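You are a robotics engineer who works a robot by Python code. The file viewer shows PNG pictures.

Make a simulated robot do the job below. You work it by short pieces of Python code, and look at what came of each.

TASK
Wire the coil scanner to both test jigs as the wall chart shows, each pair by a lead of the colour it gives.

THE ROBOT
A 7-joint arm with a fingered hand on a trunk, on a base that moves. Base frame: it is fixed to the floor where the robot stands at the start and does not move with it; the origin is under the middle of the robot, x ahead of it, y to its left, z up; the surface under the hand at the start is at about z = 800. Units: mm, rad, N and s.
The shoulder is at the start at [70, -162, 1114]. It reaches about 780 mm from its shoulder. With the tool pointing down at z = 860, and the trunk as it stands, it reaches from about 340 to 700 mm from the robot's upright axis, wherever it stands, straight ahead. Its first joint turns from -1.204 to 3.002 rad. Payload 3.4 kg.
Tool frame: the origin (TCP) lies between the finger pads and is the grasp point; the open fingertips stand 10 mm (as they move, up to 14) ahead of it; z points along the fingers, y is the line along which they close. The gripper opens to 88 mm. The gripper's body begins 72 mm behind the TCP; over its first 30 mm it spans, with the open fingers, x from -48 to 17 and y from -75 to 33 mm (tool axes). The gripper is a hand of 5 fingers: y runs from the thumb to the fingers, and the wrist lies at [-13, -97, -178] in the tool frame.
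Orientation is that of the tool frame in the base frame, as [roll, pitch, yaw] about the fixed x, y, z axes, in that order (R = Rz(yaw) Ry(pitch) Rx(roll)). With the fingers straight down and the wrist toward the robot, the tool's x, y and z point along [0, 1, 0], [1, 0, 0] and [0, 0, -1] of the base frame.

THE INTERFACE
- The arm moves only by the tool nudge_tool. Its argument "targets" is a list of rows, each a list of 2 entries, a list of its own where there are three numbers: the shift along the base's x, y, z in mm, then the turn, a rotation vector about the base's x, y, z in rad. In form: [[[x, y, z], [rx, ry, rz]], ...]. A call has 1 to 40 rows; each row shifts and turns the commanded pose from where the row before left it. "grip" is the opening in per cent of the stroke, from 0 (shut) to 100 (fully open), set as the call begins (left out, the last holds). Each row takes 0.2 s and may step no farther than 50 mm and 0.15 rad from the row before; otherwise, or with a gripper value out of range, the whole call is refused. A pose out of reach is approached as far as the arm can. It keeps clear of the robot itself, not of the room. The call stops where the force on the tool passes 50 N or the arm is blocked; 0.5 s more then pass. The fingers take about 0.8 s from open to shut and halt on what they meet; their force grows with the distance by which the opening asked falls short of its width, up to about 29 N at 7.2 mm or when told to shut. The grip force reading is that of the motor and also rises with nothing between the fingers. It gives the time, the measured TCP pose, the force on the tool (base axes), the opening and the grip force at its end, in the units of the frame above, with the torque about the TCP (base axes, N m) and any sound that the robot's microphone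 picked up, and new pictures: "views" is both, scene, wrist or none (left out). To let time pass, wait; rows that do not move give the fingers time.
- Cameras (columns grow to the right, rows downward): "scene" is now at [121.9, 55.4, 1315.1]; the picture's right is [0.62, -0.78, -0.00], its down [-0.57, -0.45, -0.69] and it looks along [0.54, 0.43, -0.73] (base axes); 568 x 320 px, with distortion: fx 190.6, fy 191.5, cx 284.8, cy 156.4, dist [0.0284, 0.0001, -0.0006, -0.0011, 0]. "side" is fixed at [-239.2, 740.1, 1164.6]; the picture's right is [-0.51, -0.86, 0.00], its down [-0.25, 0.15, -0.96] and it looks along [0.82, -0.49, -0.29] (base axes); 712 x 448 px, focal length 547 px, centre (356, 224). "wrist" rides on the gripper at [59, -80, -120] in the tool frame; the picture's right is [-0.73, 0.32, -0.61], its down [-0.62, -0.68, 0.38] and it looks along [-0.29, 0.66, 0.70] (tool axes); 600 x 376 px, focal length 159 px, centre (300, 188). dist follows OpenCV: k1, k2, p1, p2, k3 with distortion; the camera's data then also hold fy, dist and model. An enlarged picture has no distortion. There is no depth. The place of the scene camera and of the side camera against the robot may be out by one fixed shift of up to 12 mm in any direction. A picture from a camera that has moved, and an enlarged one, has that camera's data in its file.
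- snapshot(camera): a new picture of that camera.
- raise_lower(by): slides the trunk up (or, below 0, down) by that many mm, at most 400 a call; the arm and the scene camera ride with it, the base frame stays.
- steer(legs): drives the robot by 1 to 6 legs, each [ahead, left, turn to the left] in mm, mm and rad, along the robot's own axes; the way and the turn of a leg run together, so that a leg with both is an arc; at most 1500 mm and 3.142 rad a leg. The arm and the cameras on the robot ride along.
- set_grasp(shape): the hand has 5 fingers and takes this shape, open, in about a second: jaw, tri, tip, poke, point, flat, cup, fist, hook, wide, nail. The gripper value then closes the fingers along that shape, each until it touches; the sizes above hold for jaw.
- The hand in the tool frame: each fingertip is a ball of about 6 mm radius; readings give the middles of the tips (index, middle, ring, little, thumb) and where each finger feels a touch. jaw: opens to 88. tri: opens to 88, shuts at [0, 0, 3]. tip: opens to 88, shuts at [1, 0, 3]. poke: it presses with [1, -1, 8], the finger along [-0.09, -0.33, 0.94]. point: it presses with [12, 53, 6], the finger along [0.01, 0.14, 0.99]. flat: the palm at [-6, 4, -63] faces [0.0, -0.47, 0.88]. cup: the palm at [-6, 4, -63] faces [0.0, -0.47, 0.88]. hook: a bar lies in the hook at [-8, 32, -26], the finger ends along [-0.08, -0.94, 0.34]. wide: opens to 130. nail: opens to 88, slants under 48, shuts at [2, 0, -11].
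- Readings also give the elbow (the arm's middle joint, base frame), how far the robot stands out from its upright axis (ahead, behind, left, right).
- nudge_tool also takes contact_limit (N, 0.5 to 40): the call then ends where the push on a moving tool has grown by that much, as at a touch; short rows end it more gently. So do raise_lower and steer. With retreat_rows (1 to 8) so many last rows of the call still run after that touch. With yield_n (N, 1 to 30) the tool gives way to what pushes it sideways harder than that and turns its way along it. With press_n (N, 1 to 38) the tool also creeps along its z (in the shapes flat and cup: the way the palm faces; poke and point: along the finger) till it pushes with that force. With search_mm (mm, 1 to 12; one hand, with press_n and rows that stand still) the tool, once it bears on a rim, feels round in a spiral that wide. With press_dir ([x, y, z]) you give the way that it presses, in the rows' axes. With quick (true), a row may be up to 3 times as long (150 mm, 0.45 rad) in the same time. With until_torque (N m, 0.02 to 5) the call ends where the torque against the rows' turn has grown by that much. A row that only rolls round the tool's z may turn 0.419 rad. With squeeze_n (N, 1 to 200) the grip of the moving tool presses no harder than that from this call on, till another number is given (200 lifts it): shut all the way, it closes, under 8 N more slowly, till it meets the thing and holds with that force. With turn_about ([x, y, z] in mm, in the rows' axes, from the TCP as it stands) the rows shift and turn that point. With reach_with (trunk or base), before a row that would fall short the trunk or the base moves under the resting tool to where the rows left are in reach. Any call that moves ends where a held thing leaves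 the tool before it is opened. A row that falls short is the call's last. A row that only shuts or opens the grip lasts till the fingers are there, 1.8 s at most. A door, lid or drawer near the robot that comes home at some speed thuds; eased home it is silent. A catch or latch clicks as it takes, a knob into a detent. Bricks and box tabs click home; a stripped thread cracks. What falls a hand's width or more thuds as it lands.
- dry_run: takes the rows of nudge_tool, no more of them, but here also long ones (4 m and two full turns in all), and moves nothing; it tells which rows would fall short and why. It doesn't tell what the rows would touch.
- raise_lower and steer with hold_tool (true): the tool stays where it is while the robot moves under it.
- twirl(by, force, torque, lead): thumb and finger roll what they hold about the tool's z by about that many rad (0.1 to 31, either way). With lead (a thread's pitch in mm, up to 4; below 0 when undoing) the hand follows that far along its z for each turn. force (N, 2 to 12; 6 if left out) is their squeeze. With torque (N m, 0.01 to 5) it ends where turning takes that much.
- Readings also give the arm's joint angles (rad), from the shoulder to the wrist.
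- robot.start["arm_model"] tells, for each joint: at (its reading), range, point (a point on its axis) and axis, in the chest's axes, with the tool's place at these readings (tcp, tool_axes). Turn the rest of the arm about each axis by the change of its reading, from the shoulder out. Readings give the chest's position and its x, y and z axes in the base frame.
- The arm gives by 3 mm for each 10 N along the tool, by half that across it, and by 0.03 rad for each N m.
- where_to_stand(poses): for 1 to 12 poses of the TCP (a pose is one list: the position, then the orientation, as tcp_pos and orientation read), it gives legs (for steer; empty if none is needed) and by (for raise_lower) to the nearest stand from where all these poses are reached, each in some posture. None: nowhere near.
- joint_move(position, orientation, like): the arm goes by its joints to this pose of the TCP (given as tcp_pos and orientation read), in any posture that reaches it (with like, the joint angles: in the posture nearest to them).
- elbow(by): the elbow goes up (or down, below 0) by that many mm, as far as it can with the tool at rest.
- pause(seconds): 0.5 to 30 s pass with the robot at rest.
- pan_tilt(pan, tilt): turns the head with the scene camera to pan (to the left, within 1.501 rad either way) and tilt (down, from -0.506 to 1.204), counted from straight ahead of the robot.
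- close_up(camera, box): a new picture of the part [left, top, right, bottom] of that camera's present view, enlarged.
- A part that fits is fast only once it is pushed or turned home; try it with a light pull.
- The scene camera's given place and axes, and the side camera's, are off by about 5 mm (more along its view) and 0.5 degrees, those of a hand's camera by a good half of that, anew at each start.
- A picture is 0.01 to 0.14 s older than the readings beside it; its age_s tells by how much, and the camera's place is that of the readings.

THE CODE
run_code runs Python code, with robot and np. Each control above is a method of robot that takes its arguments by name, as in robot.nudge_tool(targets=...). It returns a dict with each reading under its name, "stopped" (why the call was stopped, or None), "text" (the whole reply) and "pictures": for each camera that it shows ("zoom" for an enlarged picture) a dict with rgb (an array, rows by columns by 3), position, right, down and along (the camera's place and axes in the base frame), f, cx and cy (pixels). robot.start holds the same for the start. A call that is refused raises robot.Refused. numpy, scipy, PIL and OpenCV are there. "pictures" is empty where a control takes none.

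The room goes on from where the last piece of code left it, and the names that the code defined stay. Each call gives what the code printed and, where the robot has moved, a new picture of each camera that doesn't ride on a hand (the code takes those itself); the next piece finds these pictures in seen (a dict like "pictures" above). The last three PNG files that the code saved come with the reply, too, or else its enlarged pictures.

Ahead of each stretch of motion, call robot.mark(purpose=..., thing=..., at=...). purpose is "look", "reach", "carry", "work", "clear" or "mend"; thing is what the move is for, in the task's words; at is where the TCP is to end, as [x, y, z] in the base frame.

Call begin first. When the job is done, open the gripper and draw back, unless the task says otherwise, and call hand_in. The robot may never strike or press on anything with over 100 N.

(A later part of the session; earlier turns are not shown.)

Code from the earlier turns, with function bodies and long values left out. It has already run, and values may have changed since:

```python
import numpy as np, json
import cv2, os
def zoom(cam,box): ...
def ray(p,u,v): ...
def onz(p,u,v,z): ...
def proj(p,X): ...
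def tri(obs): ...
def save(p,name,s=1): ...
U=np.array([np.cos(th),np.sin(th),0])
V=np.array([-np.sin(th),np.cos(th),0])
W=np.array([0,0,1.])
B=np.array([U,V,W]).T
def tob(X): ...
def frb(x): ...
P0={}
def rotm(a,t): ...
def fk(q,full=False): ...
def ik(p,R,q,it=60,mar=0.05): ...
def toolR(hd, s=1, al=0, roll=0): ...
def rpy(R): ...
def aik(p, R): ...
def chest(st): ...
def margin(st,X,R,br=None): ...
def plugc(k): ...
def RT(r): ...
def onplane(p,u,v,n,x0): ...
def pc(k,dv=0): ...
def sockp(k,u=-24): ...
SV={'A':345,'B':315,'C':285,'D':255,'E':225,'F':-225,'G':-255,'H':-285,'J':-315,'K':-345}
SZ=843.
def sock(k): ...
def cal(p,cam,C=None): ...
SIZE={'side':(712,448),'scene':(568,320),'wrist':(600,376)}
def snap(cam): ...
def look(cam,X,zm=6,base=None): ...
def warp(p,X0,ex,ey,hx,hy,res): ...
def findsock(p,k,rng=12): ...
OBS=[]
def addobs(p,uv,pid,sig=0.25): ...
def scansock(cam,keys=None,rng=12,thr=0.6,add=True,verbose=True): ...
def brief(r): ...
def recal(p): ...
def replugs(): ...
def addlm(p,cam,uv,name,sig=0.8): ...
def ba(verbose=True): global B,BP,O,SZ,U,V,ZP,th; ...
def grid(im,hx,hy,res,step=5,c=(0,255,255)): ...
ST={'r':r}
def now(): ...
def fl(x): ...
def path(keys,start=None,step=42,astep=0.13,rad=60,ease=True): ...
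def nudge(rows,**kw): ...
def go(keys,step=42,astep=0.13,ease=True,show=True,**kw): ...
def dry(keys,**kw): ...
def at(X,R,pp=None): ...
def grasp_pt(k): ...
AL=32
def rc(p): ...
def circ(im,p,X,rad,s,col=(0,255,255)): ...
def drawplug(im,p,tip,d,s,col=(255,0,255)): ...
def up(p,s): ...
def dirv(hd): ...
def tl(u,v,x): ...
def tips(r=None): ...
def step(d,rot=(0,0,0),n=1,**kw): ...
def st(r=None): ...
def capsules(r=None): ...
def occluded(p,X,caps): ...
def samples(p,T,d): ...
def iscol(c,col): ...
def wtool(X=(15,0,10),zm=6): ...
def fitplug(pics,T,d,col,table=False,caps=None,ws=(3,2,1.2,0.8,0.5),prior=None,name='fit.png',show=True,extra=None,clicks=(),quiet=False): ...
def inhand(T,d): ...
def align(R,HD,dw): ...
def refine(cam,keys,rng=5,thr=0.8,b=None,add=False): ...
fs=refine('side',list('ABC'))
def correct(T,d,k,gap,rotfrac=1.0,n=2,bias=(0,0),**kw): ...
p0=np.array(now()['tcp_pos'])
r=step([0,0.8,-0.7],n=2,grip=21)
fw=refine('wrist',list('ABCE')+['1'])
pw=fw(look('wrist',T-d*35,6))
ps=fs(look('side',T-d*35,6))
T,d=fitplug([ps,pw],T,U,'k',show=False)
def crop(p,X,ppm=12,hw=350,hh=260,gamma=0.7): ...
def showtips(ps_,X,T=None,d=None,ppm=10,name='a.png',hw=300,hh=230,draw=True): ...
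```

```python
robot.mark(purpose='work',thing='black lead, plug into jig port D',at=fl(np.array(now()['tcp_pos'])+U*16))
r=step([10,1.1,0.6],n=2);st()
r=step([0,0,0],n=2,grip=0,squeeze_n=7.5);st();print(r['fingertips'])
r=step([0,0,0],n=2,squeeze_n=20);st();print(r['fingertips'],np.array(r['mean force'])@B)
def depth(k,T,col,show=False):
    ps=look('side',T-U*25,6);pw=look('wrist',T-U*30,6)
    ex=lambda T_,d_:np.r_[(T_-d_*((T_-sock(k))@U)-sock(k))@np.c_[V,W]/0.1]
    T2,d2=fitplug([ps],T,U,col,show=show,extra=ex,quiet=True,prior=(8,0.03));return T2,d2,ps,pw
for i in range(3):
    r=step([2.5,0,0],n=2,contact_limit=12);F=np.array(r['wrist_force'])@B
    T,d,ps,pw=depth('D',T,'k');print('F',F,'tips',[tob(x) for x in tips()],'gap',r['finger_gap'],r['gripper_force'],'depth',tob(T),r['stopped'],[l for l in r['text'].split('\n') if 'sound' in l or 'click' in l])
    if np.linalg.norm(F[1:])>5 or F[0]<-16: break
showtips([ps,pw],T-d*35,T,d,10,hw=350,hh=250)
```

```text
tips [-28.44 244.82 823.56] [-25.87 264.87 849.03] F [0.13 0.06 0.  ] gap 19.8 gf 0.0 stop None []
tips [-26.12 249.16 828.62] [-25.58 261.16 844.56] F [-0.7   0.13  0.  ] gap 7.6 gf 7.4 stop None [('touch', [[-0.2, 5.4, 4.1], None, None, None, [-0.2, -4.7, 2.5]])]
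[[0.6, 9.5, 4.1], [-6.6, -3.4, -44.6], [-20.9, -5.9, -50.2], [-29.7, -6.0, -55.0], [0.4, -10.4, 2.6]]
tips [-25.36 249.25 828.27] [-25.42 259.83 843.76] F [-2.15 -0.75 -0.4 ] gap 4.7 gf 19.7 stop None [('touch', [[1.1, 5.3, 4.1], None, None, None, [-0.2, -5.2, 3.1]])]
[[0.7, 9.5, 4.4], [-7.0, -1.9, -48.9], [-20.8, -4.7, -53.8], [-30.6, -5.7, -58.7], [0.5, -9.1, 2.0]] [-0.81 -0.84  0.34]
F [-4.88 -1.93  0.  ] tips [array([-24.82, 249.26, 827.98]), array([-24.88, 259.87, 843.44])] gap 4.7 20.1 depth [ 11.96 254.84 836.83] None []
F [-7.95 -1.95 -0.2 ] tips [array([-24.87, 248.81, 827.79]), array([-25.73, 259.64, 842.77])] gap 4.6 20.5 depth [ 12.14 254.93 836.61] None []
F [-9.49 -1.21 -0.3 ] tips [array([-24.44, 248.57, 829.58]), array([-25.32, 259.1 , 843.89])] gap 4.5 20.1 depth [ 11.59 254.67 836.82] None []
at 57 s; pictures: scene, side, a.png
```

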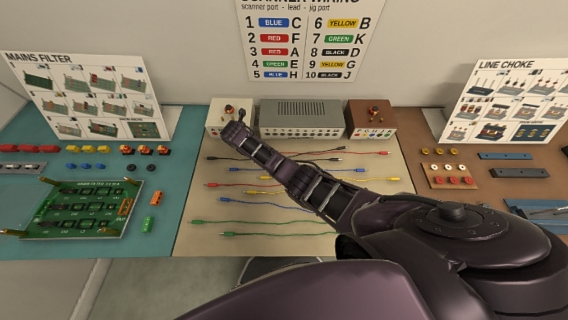

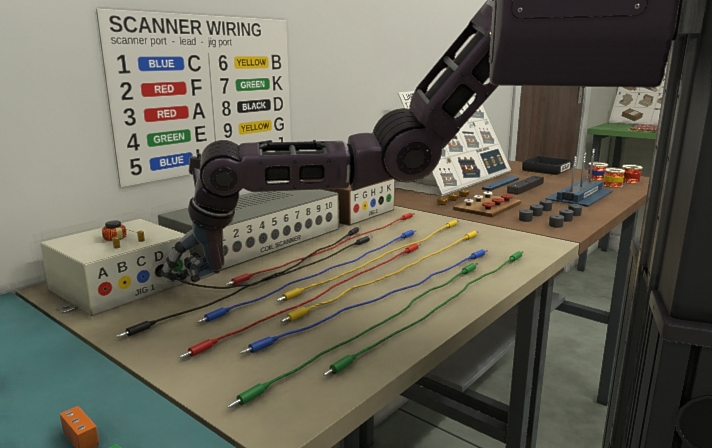

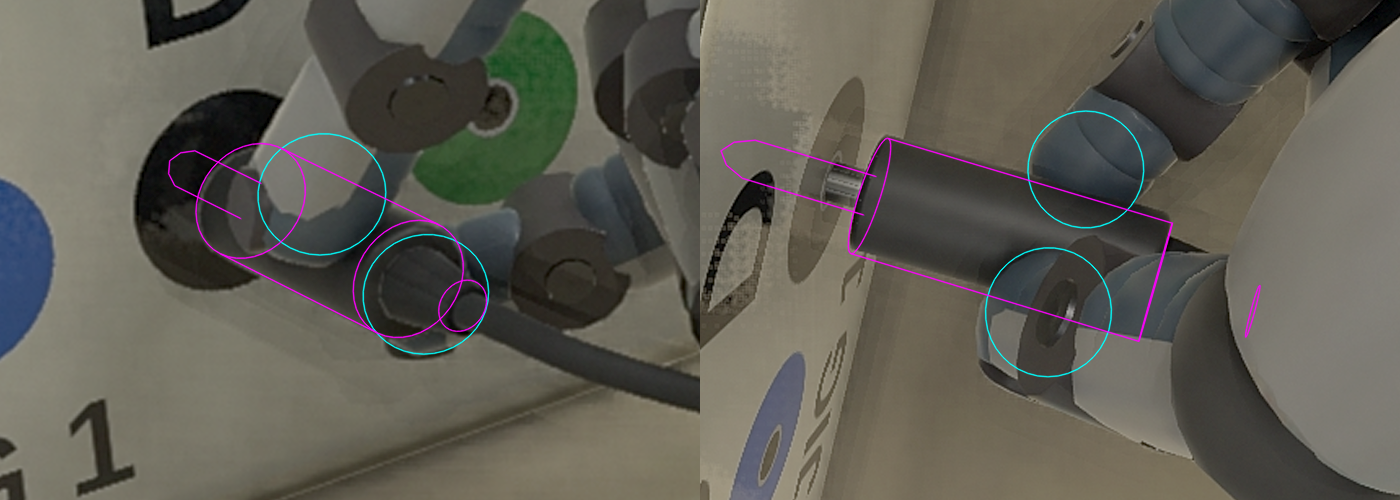

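```python
def sounds(r): return [l for l in r['text'].split('\n') if any(w in l.lower() for w in ('sound','click','heard','thud','microphone'))]
for i in range(5):
    r=step([2.5,0,0],n=2,squeeze_n=28);F=np.array(r['wrist_force'])@B
    T,d,ps,pw=depth('D',T,'k');print('F',F,'tips',[tob(x) for x in tips()],'gap',r['finger_gap'],r['gripper_force'],'depth',tob(T),r['stopped'],sounds(r))
    if np.linalg.norm(F[1:])>6 or F[0]<-22 or sounds(r) or tob(T)[0]>15: break
showtips([ps,pw],T-d*35,T,d,10,hw=350,hh=250)
```

```text
F [-10.89  -2.53   1.8 ] tips [array([-20.83, 248.96, 828.6 ]), array([-21.37, 259.87, 841.89])] gap 5.2 27.9 depth [ 14.46 254.79 836.96] None []
F [-10.03  -0.93   0.  ] tips [array([-19.69, 248.58, 831.4 ]), array([-20.23, 259.49, 844.69])] gap 5.2 28.4 depth [  8.85 254.89 836.83] None ['heard: snap']
at 58 s; pictures: scene, side, a.png
```

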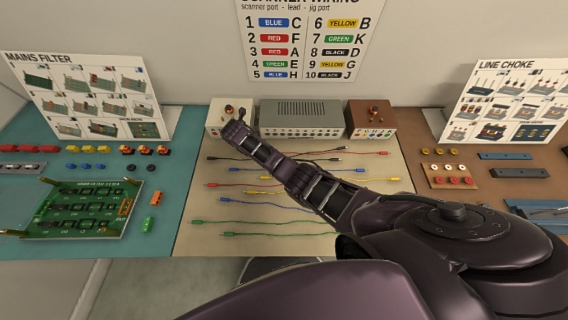

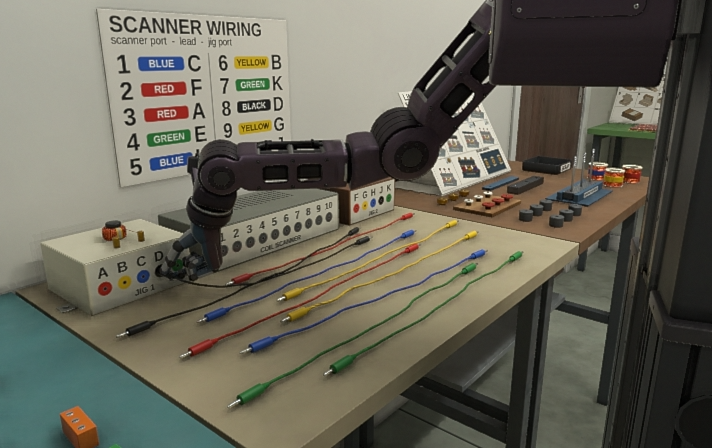

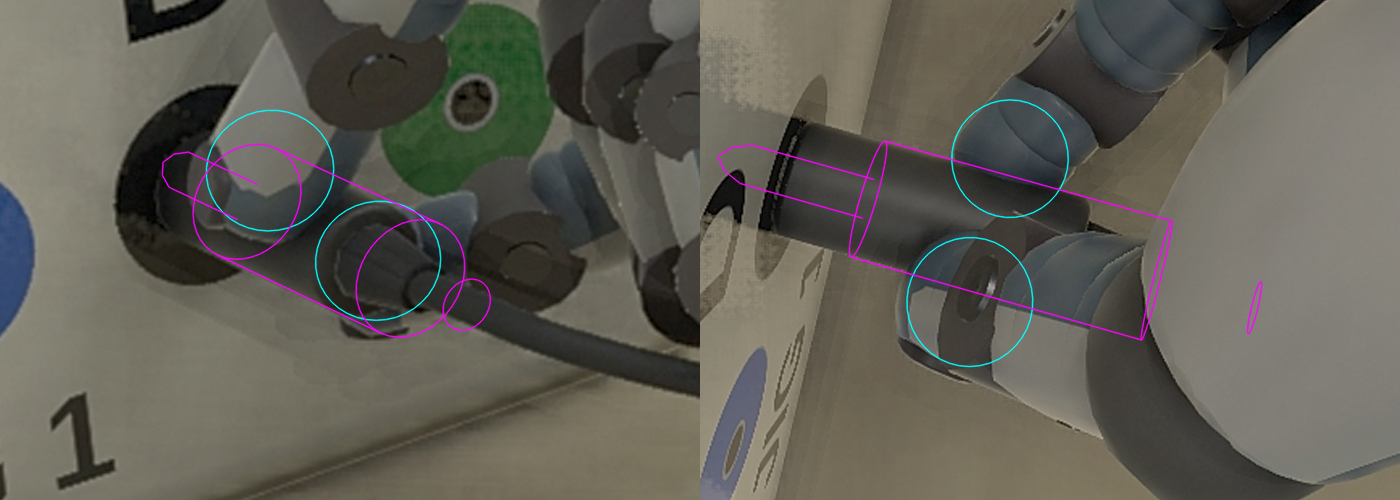

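```python
r=step([-10.5,0,0],n=3);st()
pw=look('wrist',sock('D')-U*15,6)
robot.mark(purpose='clear',thing='black lead, plug in jig port D',at=fl(np.array(now()['tcp_pos'])))
r=step([1.5,0,0],n=1,grip=22);st()
pw2=look('wrist',sock('D')-U*15,6)
save(np.hstack([pw['rgb'],pw2['rgb']]),'a.png')
def topview(cam='scene',u0=-430,u1=20,v0=-410,v1=410,res=0.65,z=None,zm=None):
    b=snap(cam);z=z or SZ-33;nv=int((v1-v0)/res);nu=int((u1-u0)/res);out=np.zeros((nu,nv,3),np.uint8)
    vv,uu=np.meshgrid(v1-(np.arange(nv)+.5)*res,u1-(np.arange(nu)+.5)*res);Gd=frb(np.dstack([uu,vv,np.full_like(uu,z)]).reshape(-1,3))
    uv=proj(b,Gd);w,h=SIZE[cam];zm=zm or 4.5;bw,bh=w/zm,h/zm;flat=out.reshape(-1,3)
    l0,t0=np.maximum(uv.min(0),0);l1,t1=np.minimum(uv.max(0),[w,h])
    for l in np.arange(l0,l1,bw*0.85):
        for t in np.arange(t0,t1,bh*0.85):
            l_=min(l,w-bw);t_=min(t,h-bh)
            if not((uv[:,0]>l_)&(uv[:,0]<l_+bw)&(uv[:,1]>t_)&(uv[:,1]<t_+bh)).any(): continue
            p=cal(zoom(cam,fl([l_,t_,l_+bw,t_+bh])),cam);q=proj(p,Gd)-0.5;H,W_=p['rgb'].shape[:2]
            m=(q[:,0]>1)&(q[:,1]>1)&(q[:,0]<W_-2)&(q[:,1]<H-2)
            im=cv2.remap(p['rgb'],q[:,0].reshape(nu,nv).astype(np.float32),q[:,1].reshape(nu,nv).astype(np.float32),cv2.INTER_LINEAR).reshape(-1,3);flat[m]=im[m]
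    out=(255*(out/255.)**0.8).astype(np.uint8)
    for v in range(int(np.ceil(v0/50))*50,v1+1,50):
        i=int((v1-v)/res);cv2.line(out,(i,nu-10),(i,nu),(0,255,255),1);cv2.putText(out,str(v),(i-14,nu-13),0,0.4,(0,255,255),1)
    for u in range(int(np.ceil(u0/50))*50,u1+1,50):
        j=int((u1-u)/res);cv2.line(out,(0,j),(10,j),(0,255,255),1);cv2.putText(out,str(u),(12,j+4),0,0.4,(0,255,255),1)
    return out
save(topview('side',u0=-260,res=0.7,zm=3),'c.png')
```

```text
tips [-21.08 249.38 830.1 ] [-20.97 258.54 844.16] F [ 3.53 -1.41  0.3 ] gap 5.2 gf 28.5 stop None [('touch', [[0.6, 5.8, 2.6], None, None, None, [0.8, -5.0, 2.4]])]
tips [-22.06 247.75 827.24] [-21.2  261.7  846.49] F [0.58 1.07 0.  ] gap 12.1 gf 0.0 stop None []
at 60 s; pictures: scene, side, a.png, c.png
```

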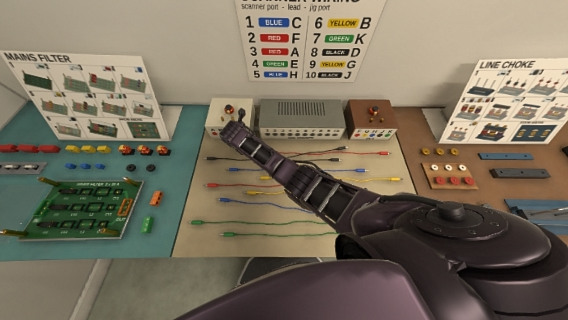

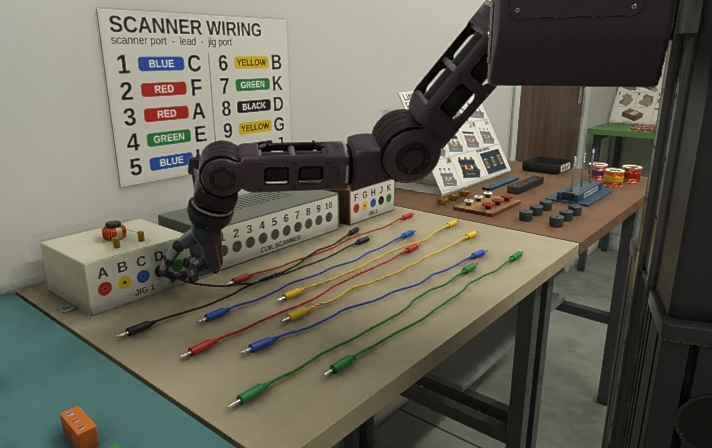

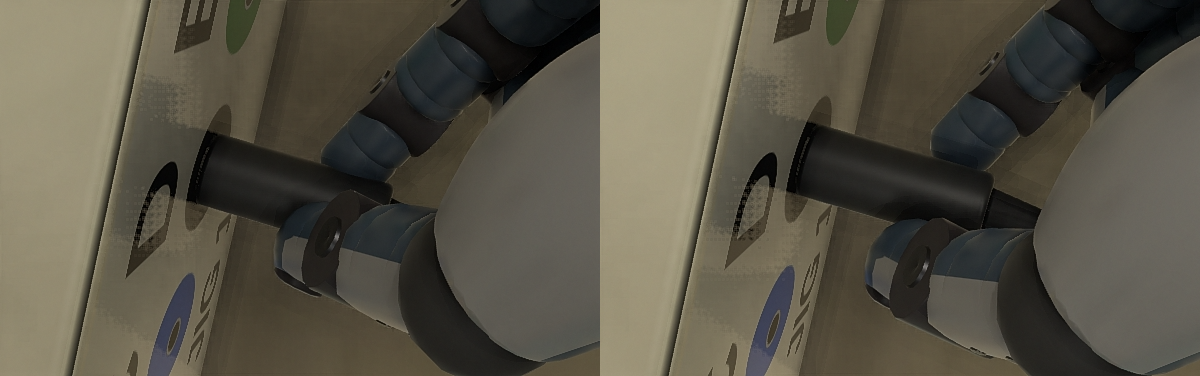

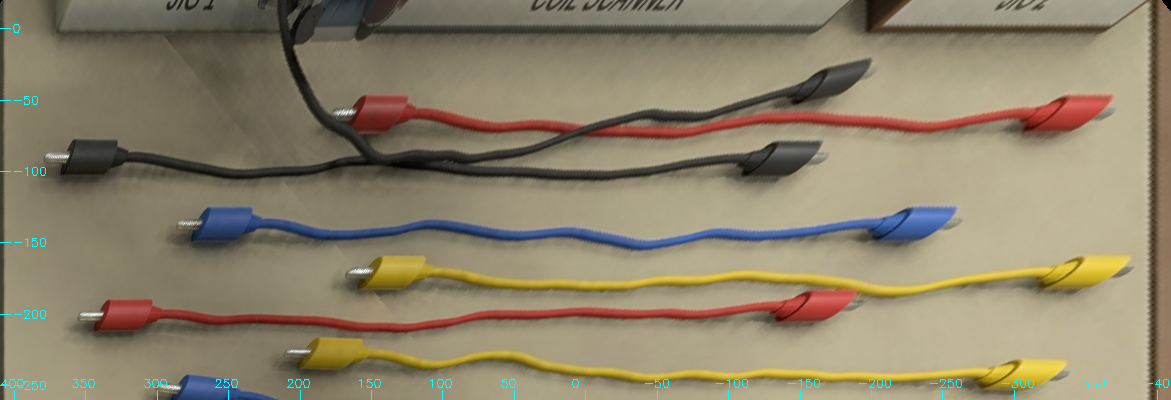

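```python
G,hd=grasp_pt('r1L');G2,hd2=grasp_pt('k2L')
Rc,pc_=RT(now())
base=[(pc_+W*25-U*25-V*15,Rc)]
for nm,Gx,hx,so in (('r1L',G,hd,'2'),('r1L',G,hd,'A'),('k2L',G2,hd2,'10')):
  for ro in (45,60):
    R1=toolR(hx,1,AL,2)
    keys=base+[at(Gx+W*40,R1),at(Gx+W*2,R1),at(Gx+W*50,R1),at(sock(so)-U*46,toolR(0,1,AL,ro)),at(sock(so)-U*10,toolR(0,1,AL,ro))]
    print(nm,so,ro,dry(keys,step=48,astep=0.145).split('\n')[0][:260])
```

```text
r1L 2 45 every row is in reach
r1L 2 60 every row is in reach
r1L A 45 would fall short: row 27, 28 (row 27: the arm would meet the robot's body; short by 7.0 mm and 0.035 rad; the last pose is in reach with the trunk moved by -150.0 mm; with reach_with the robot looks for a place from which the rows are in reach)
r1L A 60 every row is in reach
k2L 10 45 every row is in reach
k2L 10 60 every row is in reach
at 60 s; pictures: scene, side
```

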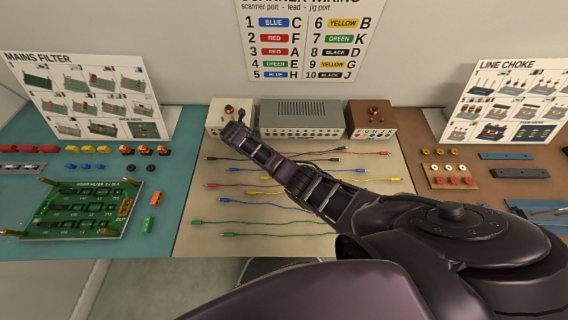

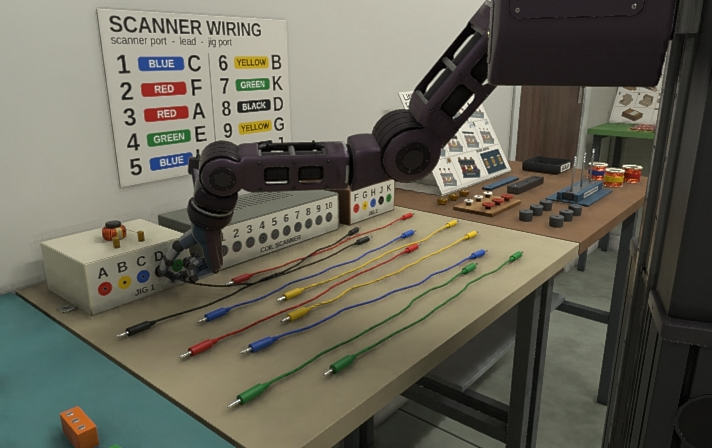

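```python
ZPL=SZ-30.2
def locate(col,T,d,cams=('scene','side'),show=True,name='fit.png',ws=(3,2,1.2,0.8,0.5)):
    T=np.array(T,float);T[2]=ZPL;pics=[]
    for c in cams:
        p=look(c,T-d*25,6)
        if p is not None: pics.append(p)
    T,d=fitplug(pics,T,d,col,table=True,show=show,name=name,ws=ws)
    return T,d
def heading(d): return np.degrees(np.arctan2(d@V,d@U))
T,d=locate('r',P0['r1L'][0],dirv(hd),cams=('side',),show=False)
G=T-d*37.5;R1=toolR(heading(d),1,AL,2.5)
Rc,pc_=RT(now())
robot.mark(purpose='reach',thing='red lead, plug for scanner port 2',at=fl(at(G+W*2,R1)[0]))
r=go([(pc_+W*22-U*14-V*12,Rc),at(frb([-72,180,868]),toolR(60,1,AL,14)),at(G+W*32,R1),at(G+W*6,R1)],grip=26,step=30,astep=0.14);st()
r=step([0,0,0],n=3,press_n=2.5,press_dir=[0,0,-1]);st();print(r['text'].split('\n')[-1],r['time'])
r=step([0,0,0],n=2,press_n=2.5,press_dir=[0,0,-1],grip=0,squeeze_n=6);st();print(r['fingertips'],r['time'])
ps=look('side',G,6);pw=look('wrist',G,6)
T,d=fitplug([ps,pw],T,d,'r',show=False);inhand(T,d)
showtips([ps,pw],G,T,d,10,hw=350,hh=250)
```

```text
fit tip [-66.32 183.42 806.48] hd 90.4 pitch 0.0 n [47] med res 0.07 sd [0.12 0.15 0.01]
go 16 rows; err [0.2  0.47 0.88] [-0.28 -0.13  0.11] F [ 0.69 -0.45 -0.3 ] gap 24.2 0.1 q [ 0.54  0.64 -1.15  1.52  0.15 -0.66  1.76] cz 1281.3 stop None
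tips [-48.57 146.48 812.72] [-84.39 145.15 815.1 ] F [ 0.69 -0.45 -0.3 ] gap 24.2 gf 0.1 stop None []
tips [-48.92 147.02 809.12] [-84.74 145.69 811.5 ] F [ 0.53 -0.6  -0.4 ] gap 24.2 gf 0.1 stop None []
head pan, tilt: [-0.353, 1.051] 65.5
tips [-58.35 148.67 808.59] [-76.31 147.   809.67] F [ 0.78 -1.74  3.7 ] gap 4.2 gf 5.8 stop None [('touch', [[0.9, 5.0, 5.2], None, None, None, [-0.4, -5.9, 3.5]])]
[[1.0, 8.0, 4.5], [-7.9, -3.2, -47.0], [-20.4, -6.1, -52.6], [-30.2, -7.4, -57.5], [-0.1, -10.0, 3.4]] 67.3
fit tip [-67.54 182.6  805.37] hd 90.4 pitch -1.4 n [30, 34] med res 0.05 sd [0.18 0.1  0.16]
in hand: tip [27.98 -0.75 25.5 ] dir [0.84 0.   0.55] alpha 33.2 yaw 0.2 pinch at 34.8 from tip, axis off [-1.61  0.14  2.45]
at 67 s; pictures: scene, side, a.png
```

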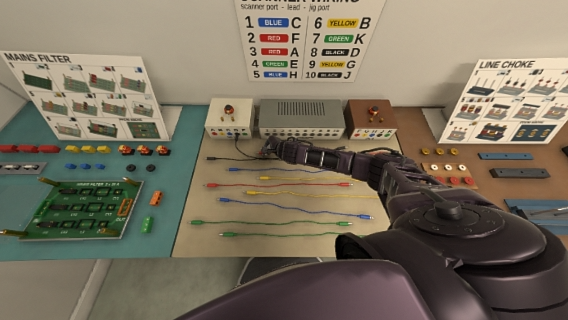

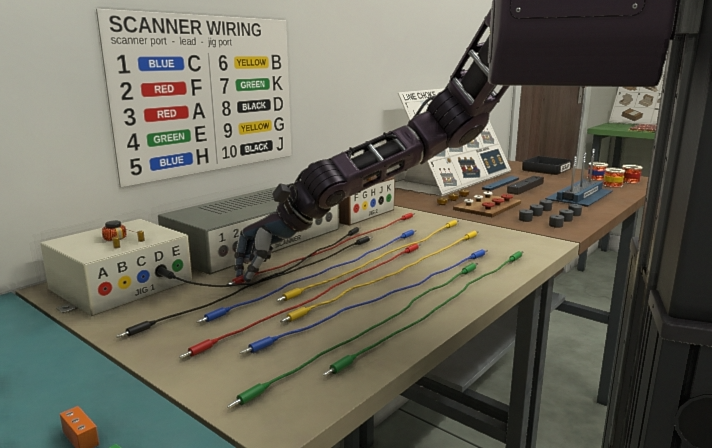

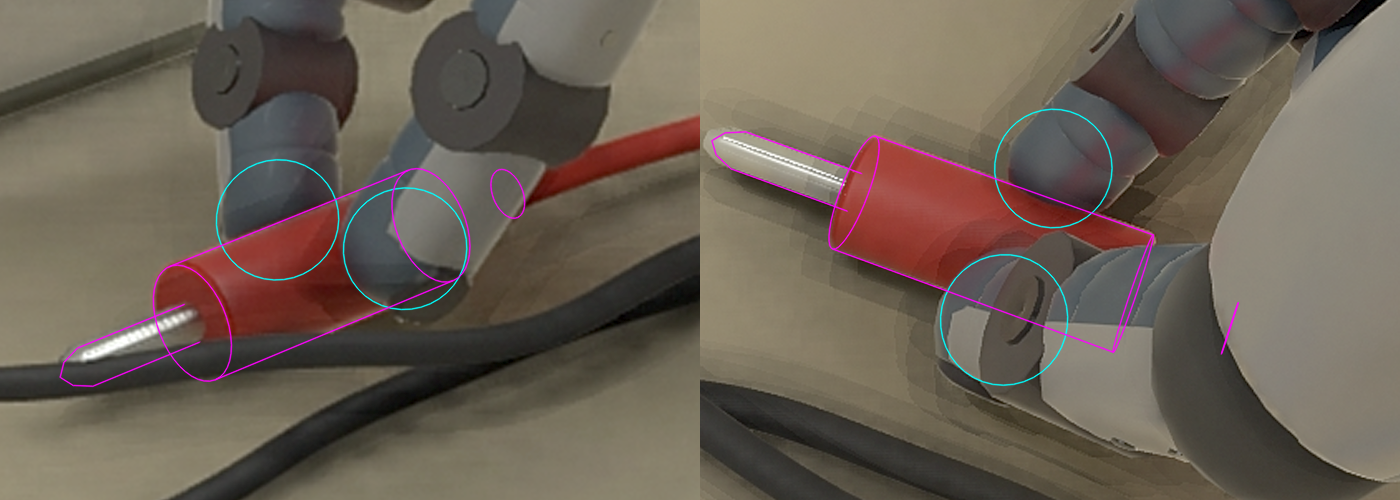

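```python
robot.mark(purpose='carry',thing='red lead, plug for scanner port 2',at=fl(sock('2')-U*45))
r=step([0,0,14],n=2);st();print(r['fingertips'])
ps=look('side',G+W*12,6);pw=look('wrist',G+W*12,6)
T,d=fitplug([ps,pw],T+W*12,d,'r',show=False);inhand(T,d)
showtips([ps,pw],G+W*12,T,d,10,hw=350,hh=250)
```

```text
tips [-58.19 148.06 824.17] [-76.72 147.01 823.48] F [ 0.06  0.19 -0.5 ] gap 4.2 gf 5.8 stop None [('touch', [[-0.7, 4.4, 5.0], None, None, None, [-0.8, -5.9, 5.7]])]
[[1.4, 8.5, 2.6], [-6.7, -2.4, -49.1], [-20.4, -4.1, -54.0], [-30.5, -5.0, -59.0], [-0.1, -10.0, 3.4]]
fit tip [-69.72 181.36 819.16] hd 91.7 pitch -0.4 n [35, 34] med res 0.09 sd [0.16 0.12 0.21]
in hand: tip [26.93 -2.48 24.86] dir [ 0.85 -0.02  0.53] alpha 32.3 yaw -1.1 pinch at 33.9 from tip, axis off [-2.39 -1.08  3.75]
at 68 s; pictures: scene, side, a.png
```

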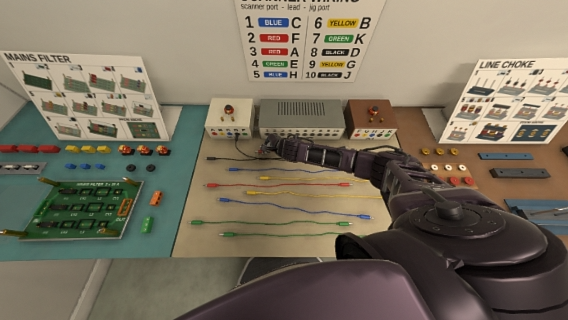

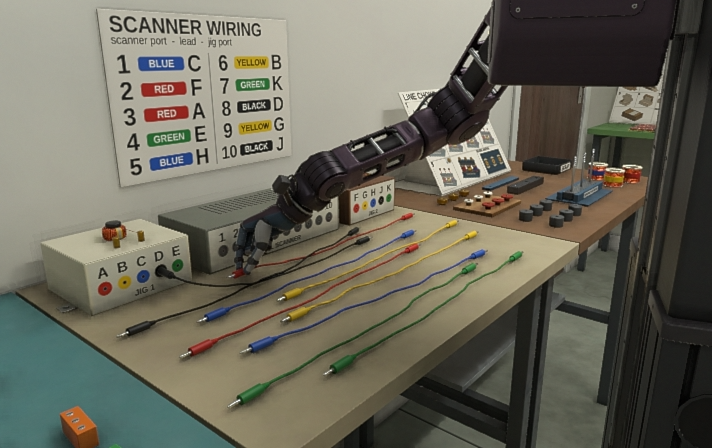

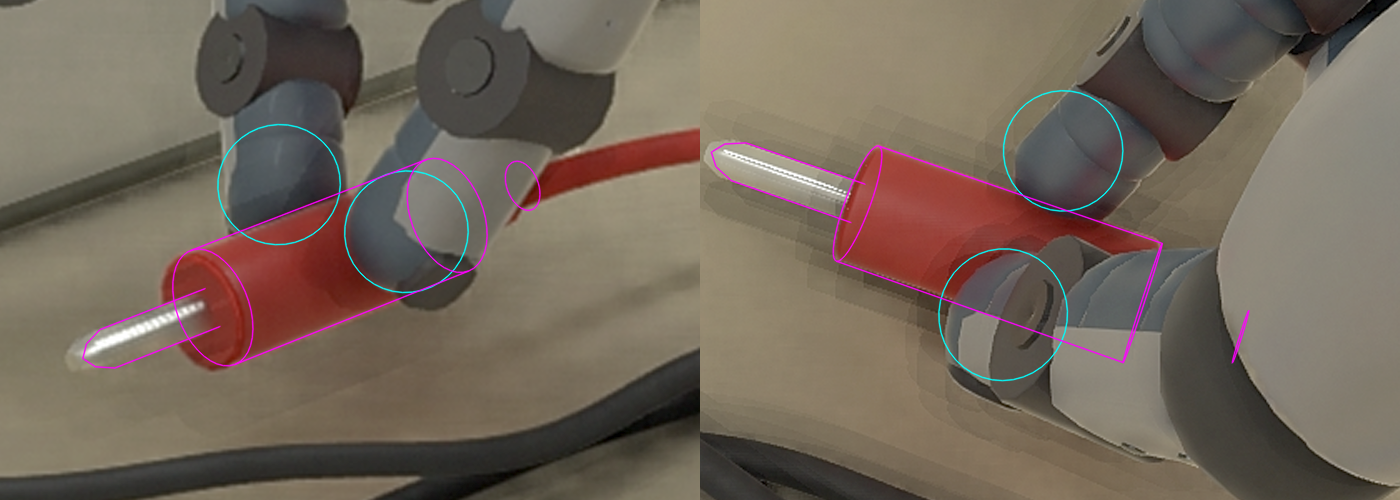

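```python
HT=np.array([28,-1.4,24.8]);HD=np.array([0.845,-0.01,0.535]);HD/=np.linalg.norm(HD)
Ri=align(toolR(0,1,AL,45),HD,U)
r=go([at(frb([-66,128,842]),toolR(50,1,AL,18)),at(sock('2')-U*7,Ri,HT)],step=25,astep=0.13,squeeze_n=7.5);st()
ORD=list('ABCDE')+[str(i) for i in range(1,11)]+list('FGHJK')
FILLED={'D'}
def near(k,n=5): return [x for x in sorted(ORD,key=lambda x:abs(SV[x]-SV[k])) if x not in FILLED][:n]
def sight(k,col,T=None,d=None,add=True,cams=('side','wrist'),**kw):
    Rt,pt=RT(now())
    if T is None: T=pt+Rt@HT;d=Rt@HD
    pics=[]
    for c in cams:
        f=refine(c,near(k,6 if c=='wrist' else 4),add=add and c=='wrist',rng=7 if c=='wrist' else 3);p=f(look(c,T-d*20,6 if c!='wrist' else 5.5));ST['fix_'+c]=f
        if p is not None: pics.append(p)
    ST['pics']=pics
    T,d=fitplug(pics,T,d,col,**kw);print('   to socket: gap %.2f dv %.2f dz %.2f'%(-(T-sock(k))@U,(T-sock(k))@V,(T-sock(k))@W));inhand(T,d)
    return T,d
T,d=sight('2','r')
```

```text
go 15 rows; err [-22.52  41.1  -11.78] [-31.55 -28.5   79.08] F [ 0.06 -0.44  0.6 ] gap 0.0 6.7 q [ 0.49  0.63 -1.07  1.6   0.15 -0.81  1.84] cz 1281.3 stop stopped in row 4: the held thing left the tool; the commanded pose is now the measured one
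tips [-61.47 144.12 825.61] [-72.8  143.49 826.81] F [ 0.06 -0.44  0.6 ] gap 0.0 gf 6.7 stop stopped in row 4: the held thing left the tool; the commanded pose is now the measured one []
side sockets 1(-0.0 -0.0) corr [0.   0.01 0.  ] [ 0. -0.  0.] res 0.0
wrist sockets 1(-1.1 -1.9) E(-0.0 -1.9) corr [1.41 1.02 0.5 ] [-0.  -0.3 -0.2] res 0.04
fit tip [-63.4  178.04 822.9 ] hd 82.7 pitch 0.5 n [0, 0] med res 0.00 sd [8.19 8.01 8.2 ]
   to socket: gap 63.40 dv 73.04 dz -13.78
in hand: tip [28.  -1.4 24.8] dir [ 0.84 -0.01  0.53] alpha 32.3 yaw -0.6 pinch at 34.4 from tip, axis off [-1.96 -0.26  3.1 ]
at 69 s; pictures: scene, side, fit.png
```

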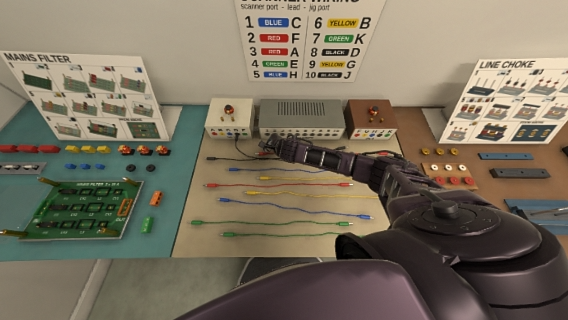

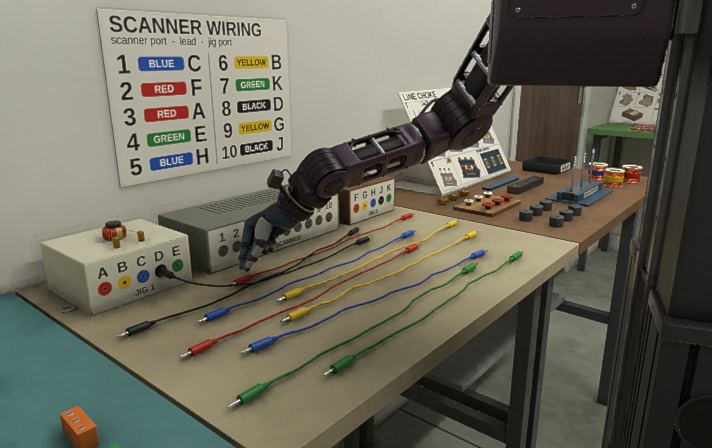

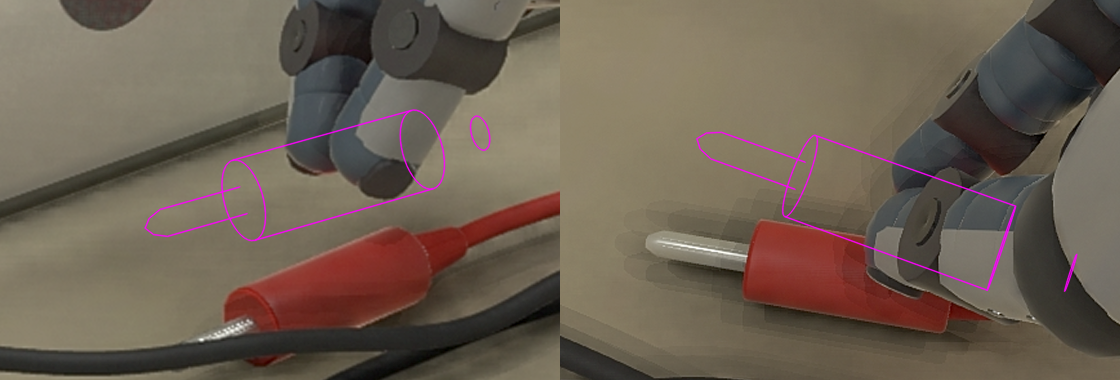

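```python
OBS[:]=OBS[:-2]
ps,pw=ST['pics']
T=onz(ST['tiles'][1],645-560,241,ZPL);print(tob(T))
T,d=fitplug([ps,pw],T,dirv(97),'r',table=True,name='fit.png')
G=T-d*37.5;R1=toolR(heading(d),1,AL,1.5)
robot.mark(purpose='mend',thing='red lead, plug for scanner port 2',at=fl(at(G+W*1,R1)[0]))
r=go([at(G+W*17,R1),at(G+W*5,R1)],grip=24,step=8,astep=0.08);st()
r=step([0,0,0],n=9,press_n=3,press_dir=[0,0,-1]);st();print(r['fingertips'],np.array(r['mean force'])@B,r['time'])
ps=look('side',G,6);pw=look('wrist',G,6)
showtips([ps,pw],G,T,d,12,hw=350,hh=250)
```

```text
[-73.55 184.37 806.48]
fit tip [-73.49 183.99 806.48] hd 93.0 pitch 0.0 n [46, 39] med res 0.11 sd [0.08 0.07 0.  ]
go 5 rows; err [0.21 0.32 1.88] [ 0.12 -0.45  0.12] F [-1.01  0.13 -0.4 ] gap 18.2 0.1 q [ 0.51  0.64 -1.13  1.54  0.14 -0.63  1.71] cz 1281.3 stop None
tips [-55.18 148.26 812.44] [-88.2  146.09 813.05] F [-1.01  0.13 -0.4 ] gap 18.2 gf 0.1 stop None []
tips [-55.15 147.72 807.91] [-88.07 144.49 810.86] F [-0.26 -0.44  2.7 ] gap 19.2 gf 0.2 stop None []
[[0.1, 16.2, 3.8], [-7.2, -3.4, -40.0], [-21.2, -5.8, -47.3], [-31.1, -7.1, -52.8], [0.1, -16.9, 1.1]] [-0.25 -0.49  1.79] 72.5
at 73 s; pictures: scene, side, fit.png, a.png
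```

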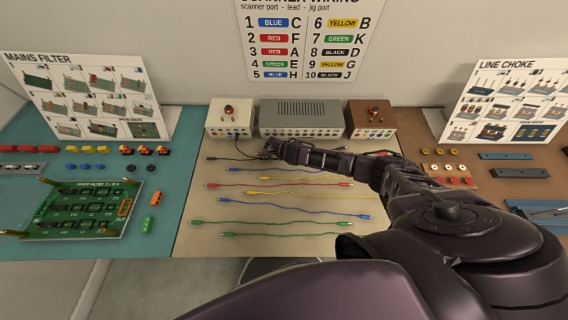

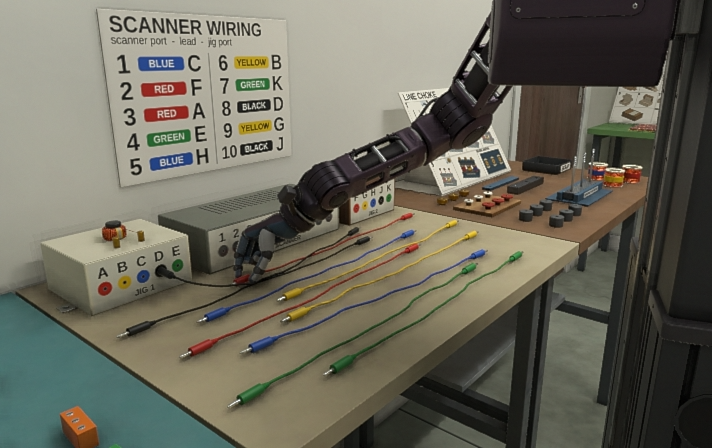

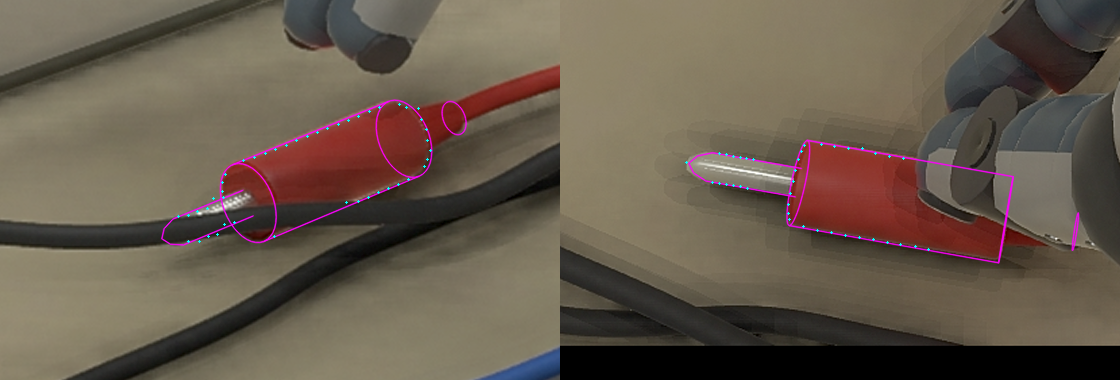

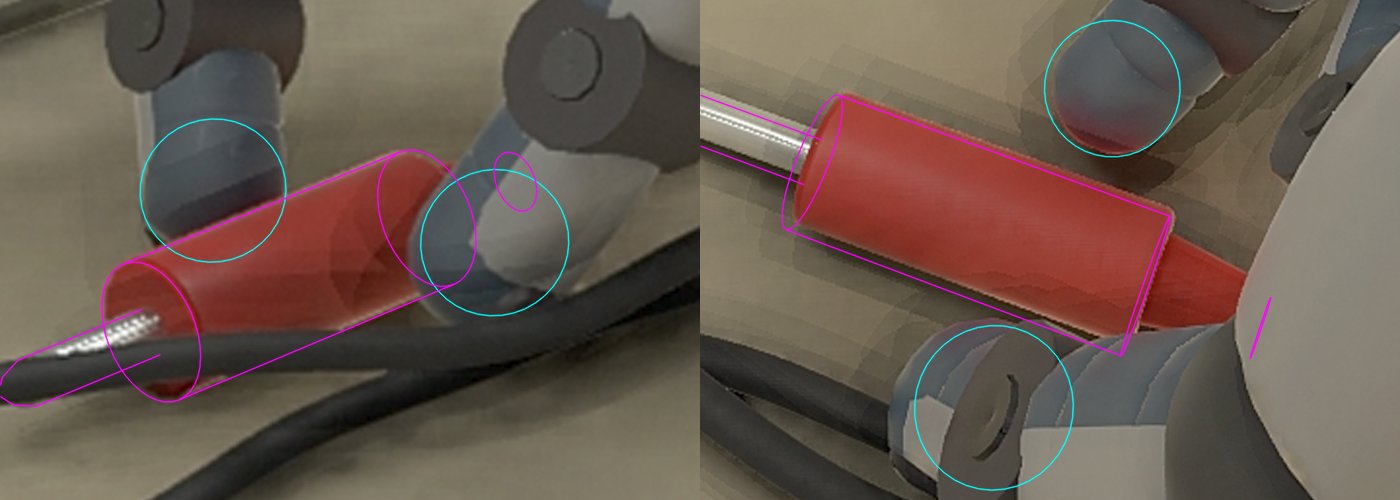

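```python
r=step([0,0,0],n=1,press_n=3,press_dir=[0,0,-1],grip=0,squeeze_n=6);st();print(r['fingertips'],r['time'])
ps=look('side',G,6);pw=look('wrist',G,6)
T,d=fitplug([ps,pw],T,d,'r',show=False);inhand(T,d)
showtips([ps,pw],G,T,d,12,hw=350,hh=250)
```

```text
tips [-69.44 147.54 809.96] [-86.66 144.76 807.97] F [-0.83 -1.2   3.5 ] gap 0.0 gf 5.2 stop None [('touch', [[2.2, -1.3, 5.1], None, None, None, [-2.2, -11.5, 5.5]])]
[[2.5, 2.2, 3.1], [-7.0, -2.9, -45.0], [-20.9, -5.8, -51.2], [-29.5, -6.5, -55.9], [-0.3, -15.1, 4.1]] 74.1
fit tip [-92.02 180.62 815.95] hd 120.4 pitch 12.3 n [22, 19] med res 0.22 sd [0.21 0.18 0.18]
in hand: tip [ 34.49 -18.66  16.58] dir [ 0.84 -0.45  0.29] alpha 16.7 yaw -26.9 pinch at 37.4 from tip, axis off [1.78 4.72 2.19]
at 74 s; pictures: scene, side, a.png
```

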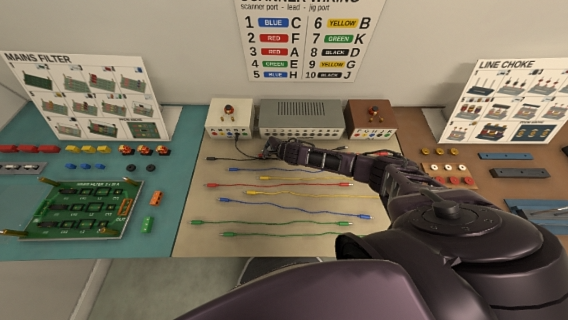

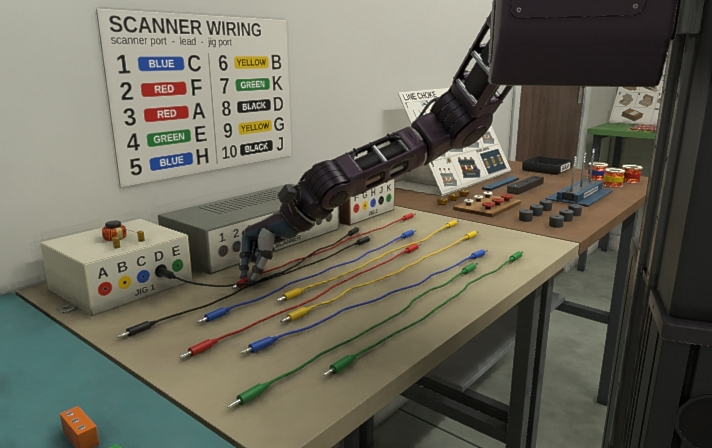

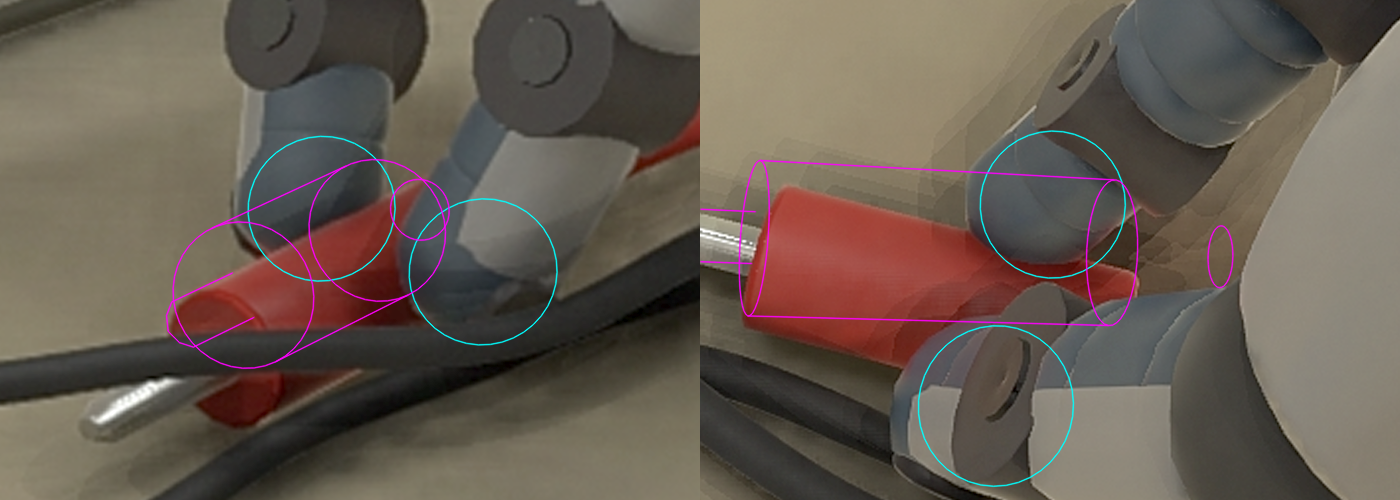

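```python
r=step([0,0,1.5],n=2,grip=25);st();print(r['fingertips'])
ps=look('side',G,6);pw=look('wrist',G,5)
showtips([ps,pw],G,None,None,7,hw=350,hh=220)
```

```text
tips [-55.15 149.91 807.59] [-89.6  147.2  810.36] F [0.23 0.98 0.2 ] gap 22.1 gf 0.1 stop None []
[[-0.4, 16.7, 4.8], [-7.3, -3.5, -40.3], [-21.2, -6.1, -47.5], [-31.5, -7.3, -51.9], [0.0, -17.9, 2.6]]
at 76 s; pictures: scene, side, a.png
```

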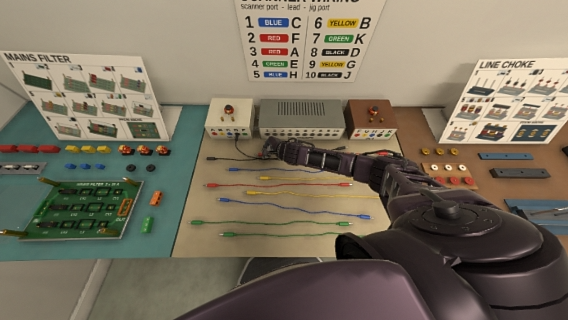

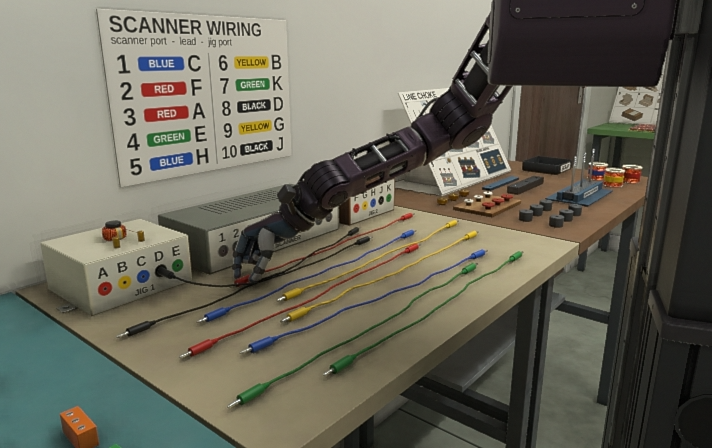

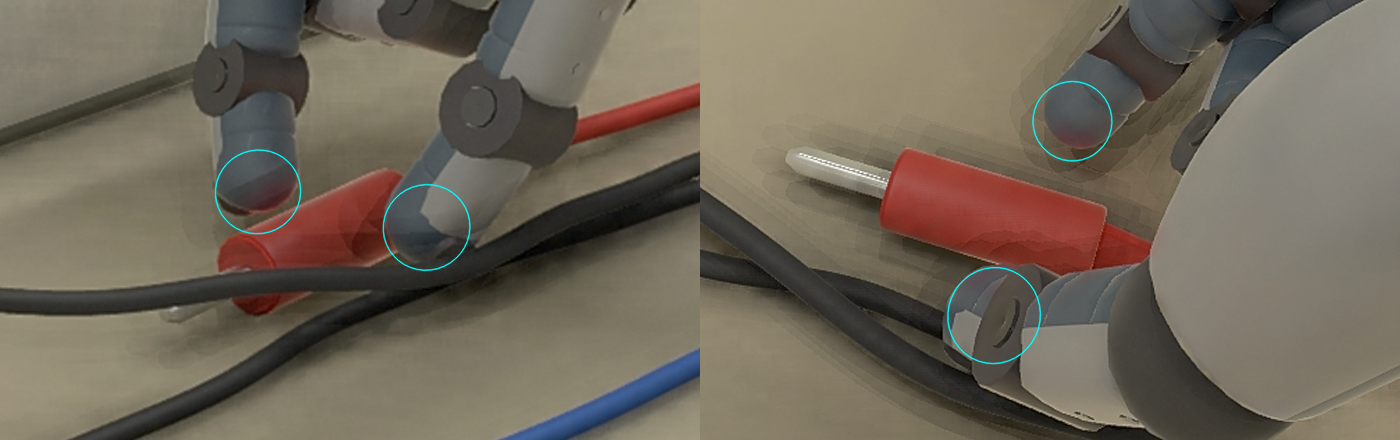

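```python
r=nudge([[fl(U*3.5),[0,0,0]]]*4+[[fl(W*5-U*1),[0,0,0]],[fl(W*12-U*5),[0,0,0]]]);st()
r=robot.set_grasp(shape='nail');ST['r']=r;print(r['fingertips'])
T=onz(ST['crops'][1],785-700,155,ZPL)+U*10
p1=look('side',T-V*25,6);p2=look('wrist',T-V*25,4)
showtips([p1,p2],T-V*25,None,None,5,hw=350,hh=220)
```

```text
tips [-46.64 147.84 826.02] [-81.1  145.2  828.73] F [-0.79 -0.15 -0.5 ] gap 22.4 gf 0.0 stop None []
[[0.0, 47.8, 2.3], [-7.3, -3.5, -40.3], [-21.2, -6.1, -47.5], [-31.5, -7.3, -51.9], [0.5, -50.0, 1.9]]
at 78 s; pictures: scene, side, a.png
```

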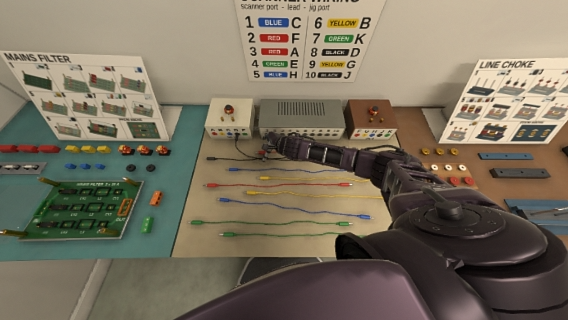

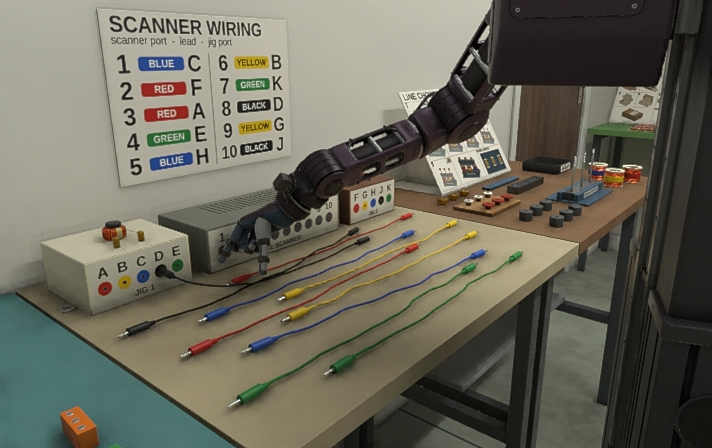

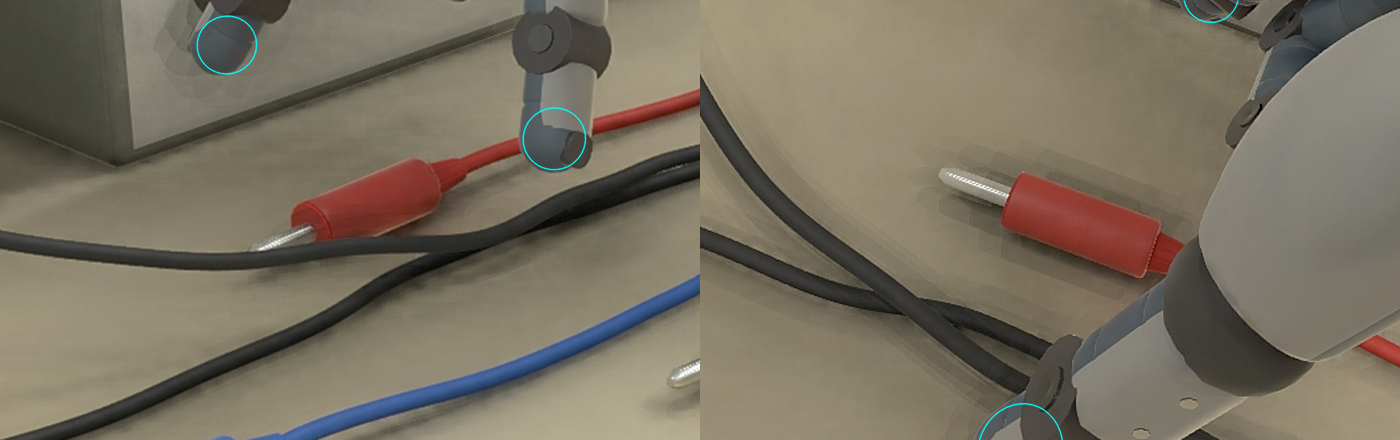

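```python
T=onz(ST['crops'][1],939-700,173,ZPL)
T,d=fitplug([p1,p2],T,dirv(91),'r',table=True,show=False)
G=T-d*39;R1=toolR(heading(d),1,AL,0)
r=go([at(G+W*24,R1,np.array([0,0,-6.]))],grip=25,step=5,ease=False);st();print(r['fingertips'])
p1=look('side',G+W*25,6);p2=look('wrist',G+W*25,5)
showtips([p1,p2],G+W*28,None,None,9,hw=350,hh=300)
```

```text
fit tip [-68.81 185.15 806.48] hd 93.6 pitch 0.0 n [48, 50] med res 0.12 sd [0.06 0.09 0.  ]
go 2 rows; err [ 1.25 -0.2   0.31] [0.03 0.03 0.01] F [-0.7 -0.5 -0.3] gap 38.8 0.0 q [ 0.52  0.64 -1.11  1.55  0.14 -0.64  1.68] cz 1280.7 stop None
tips [-39.72 145.58 834.8 ] [-90.75 142.84 835.73] F [-0.7 -0.5 -0.3] gap 38.8 gf 0.0 stop None []
[[0.4, 25.3, -10.5], [-7.3, -3.5, -40.3], [-21.2, -6.1, -47.5], [-31.5, -7.3, -51.9], [1.3, -25.8, -11.0]]
at 82 s; pictures: scene, side, a.png
```

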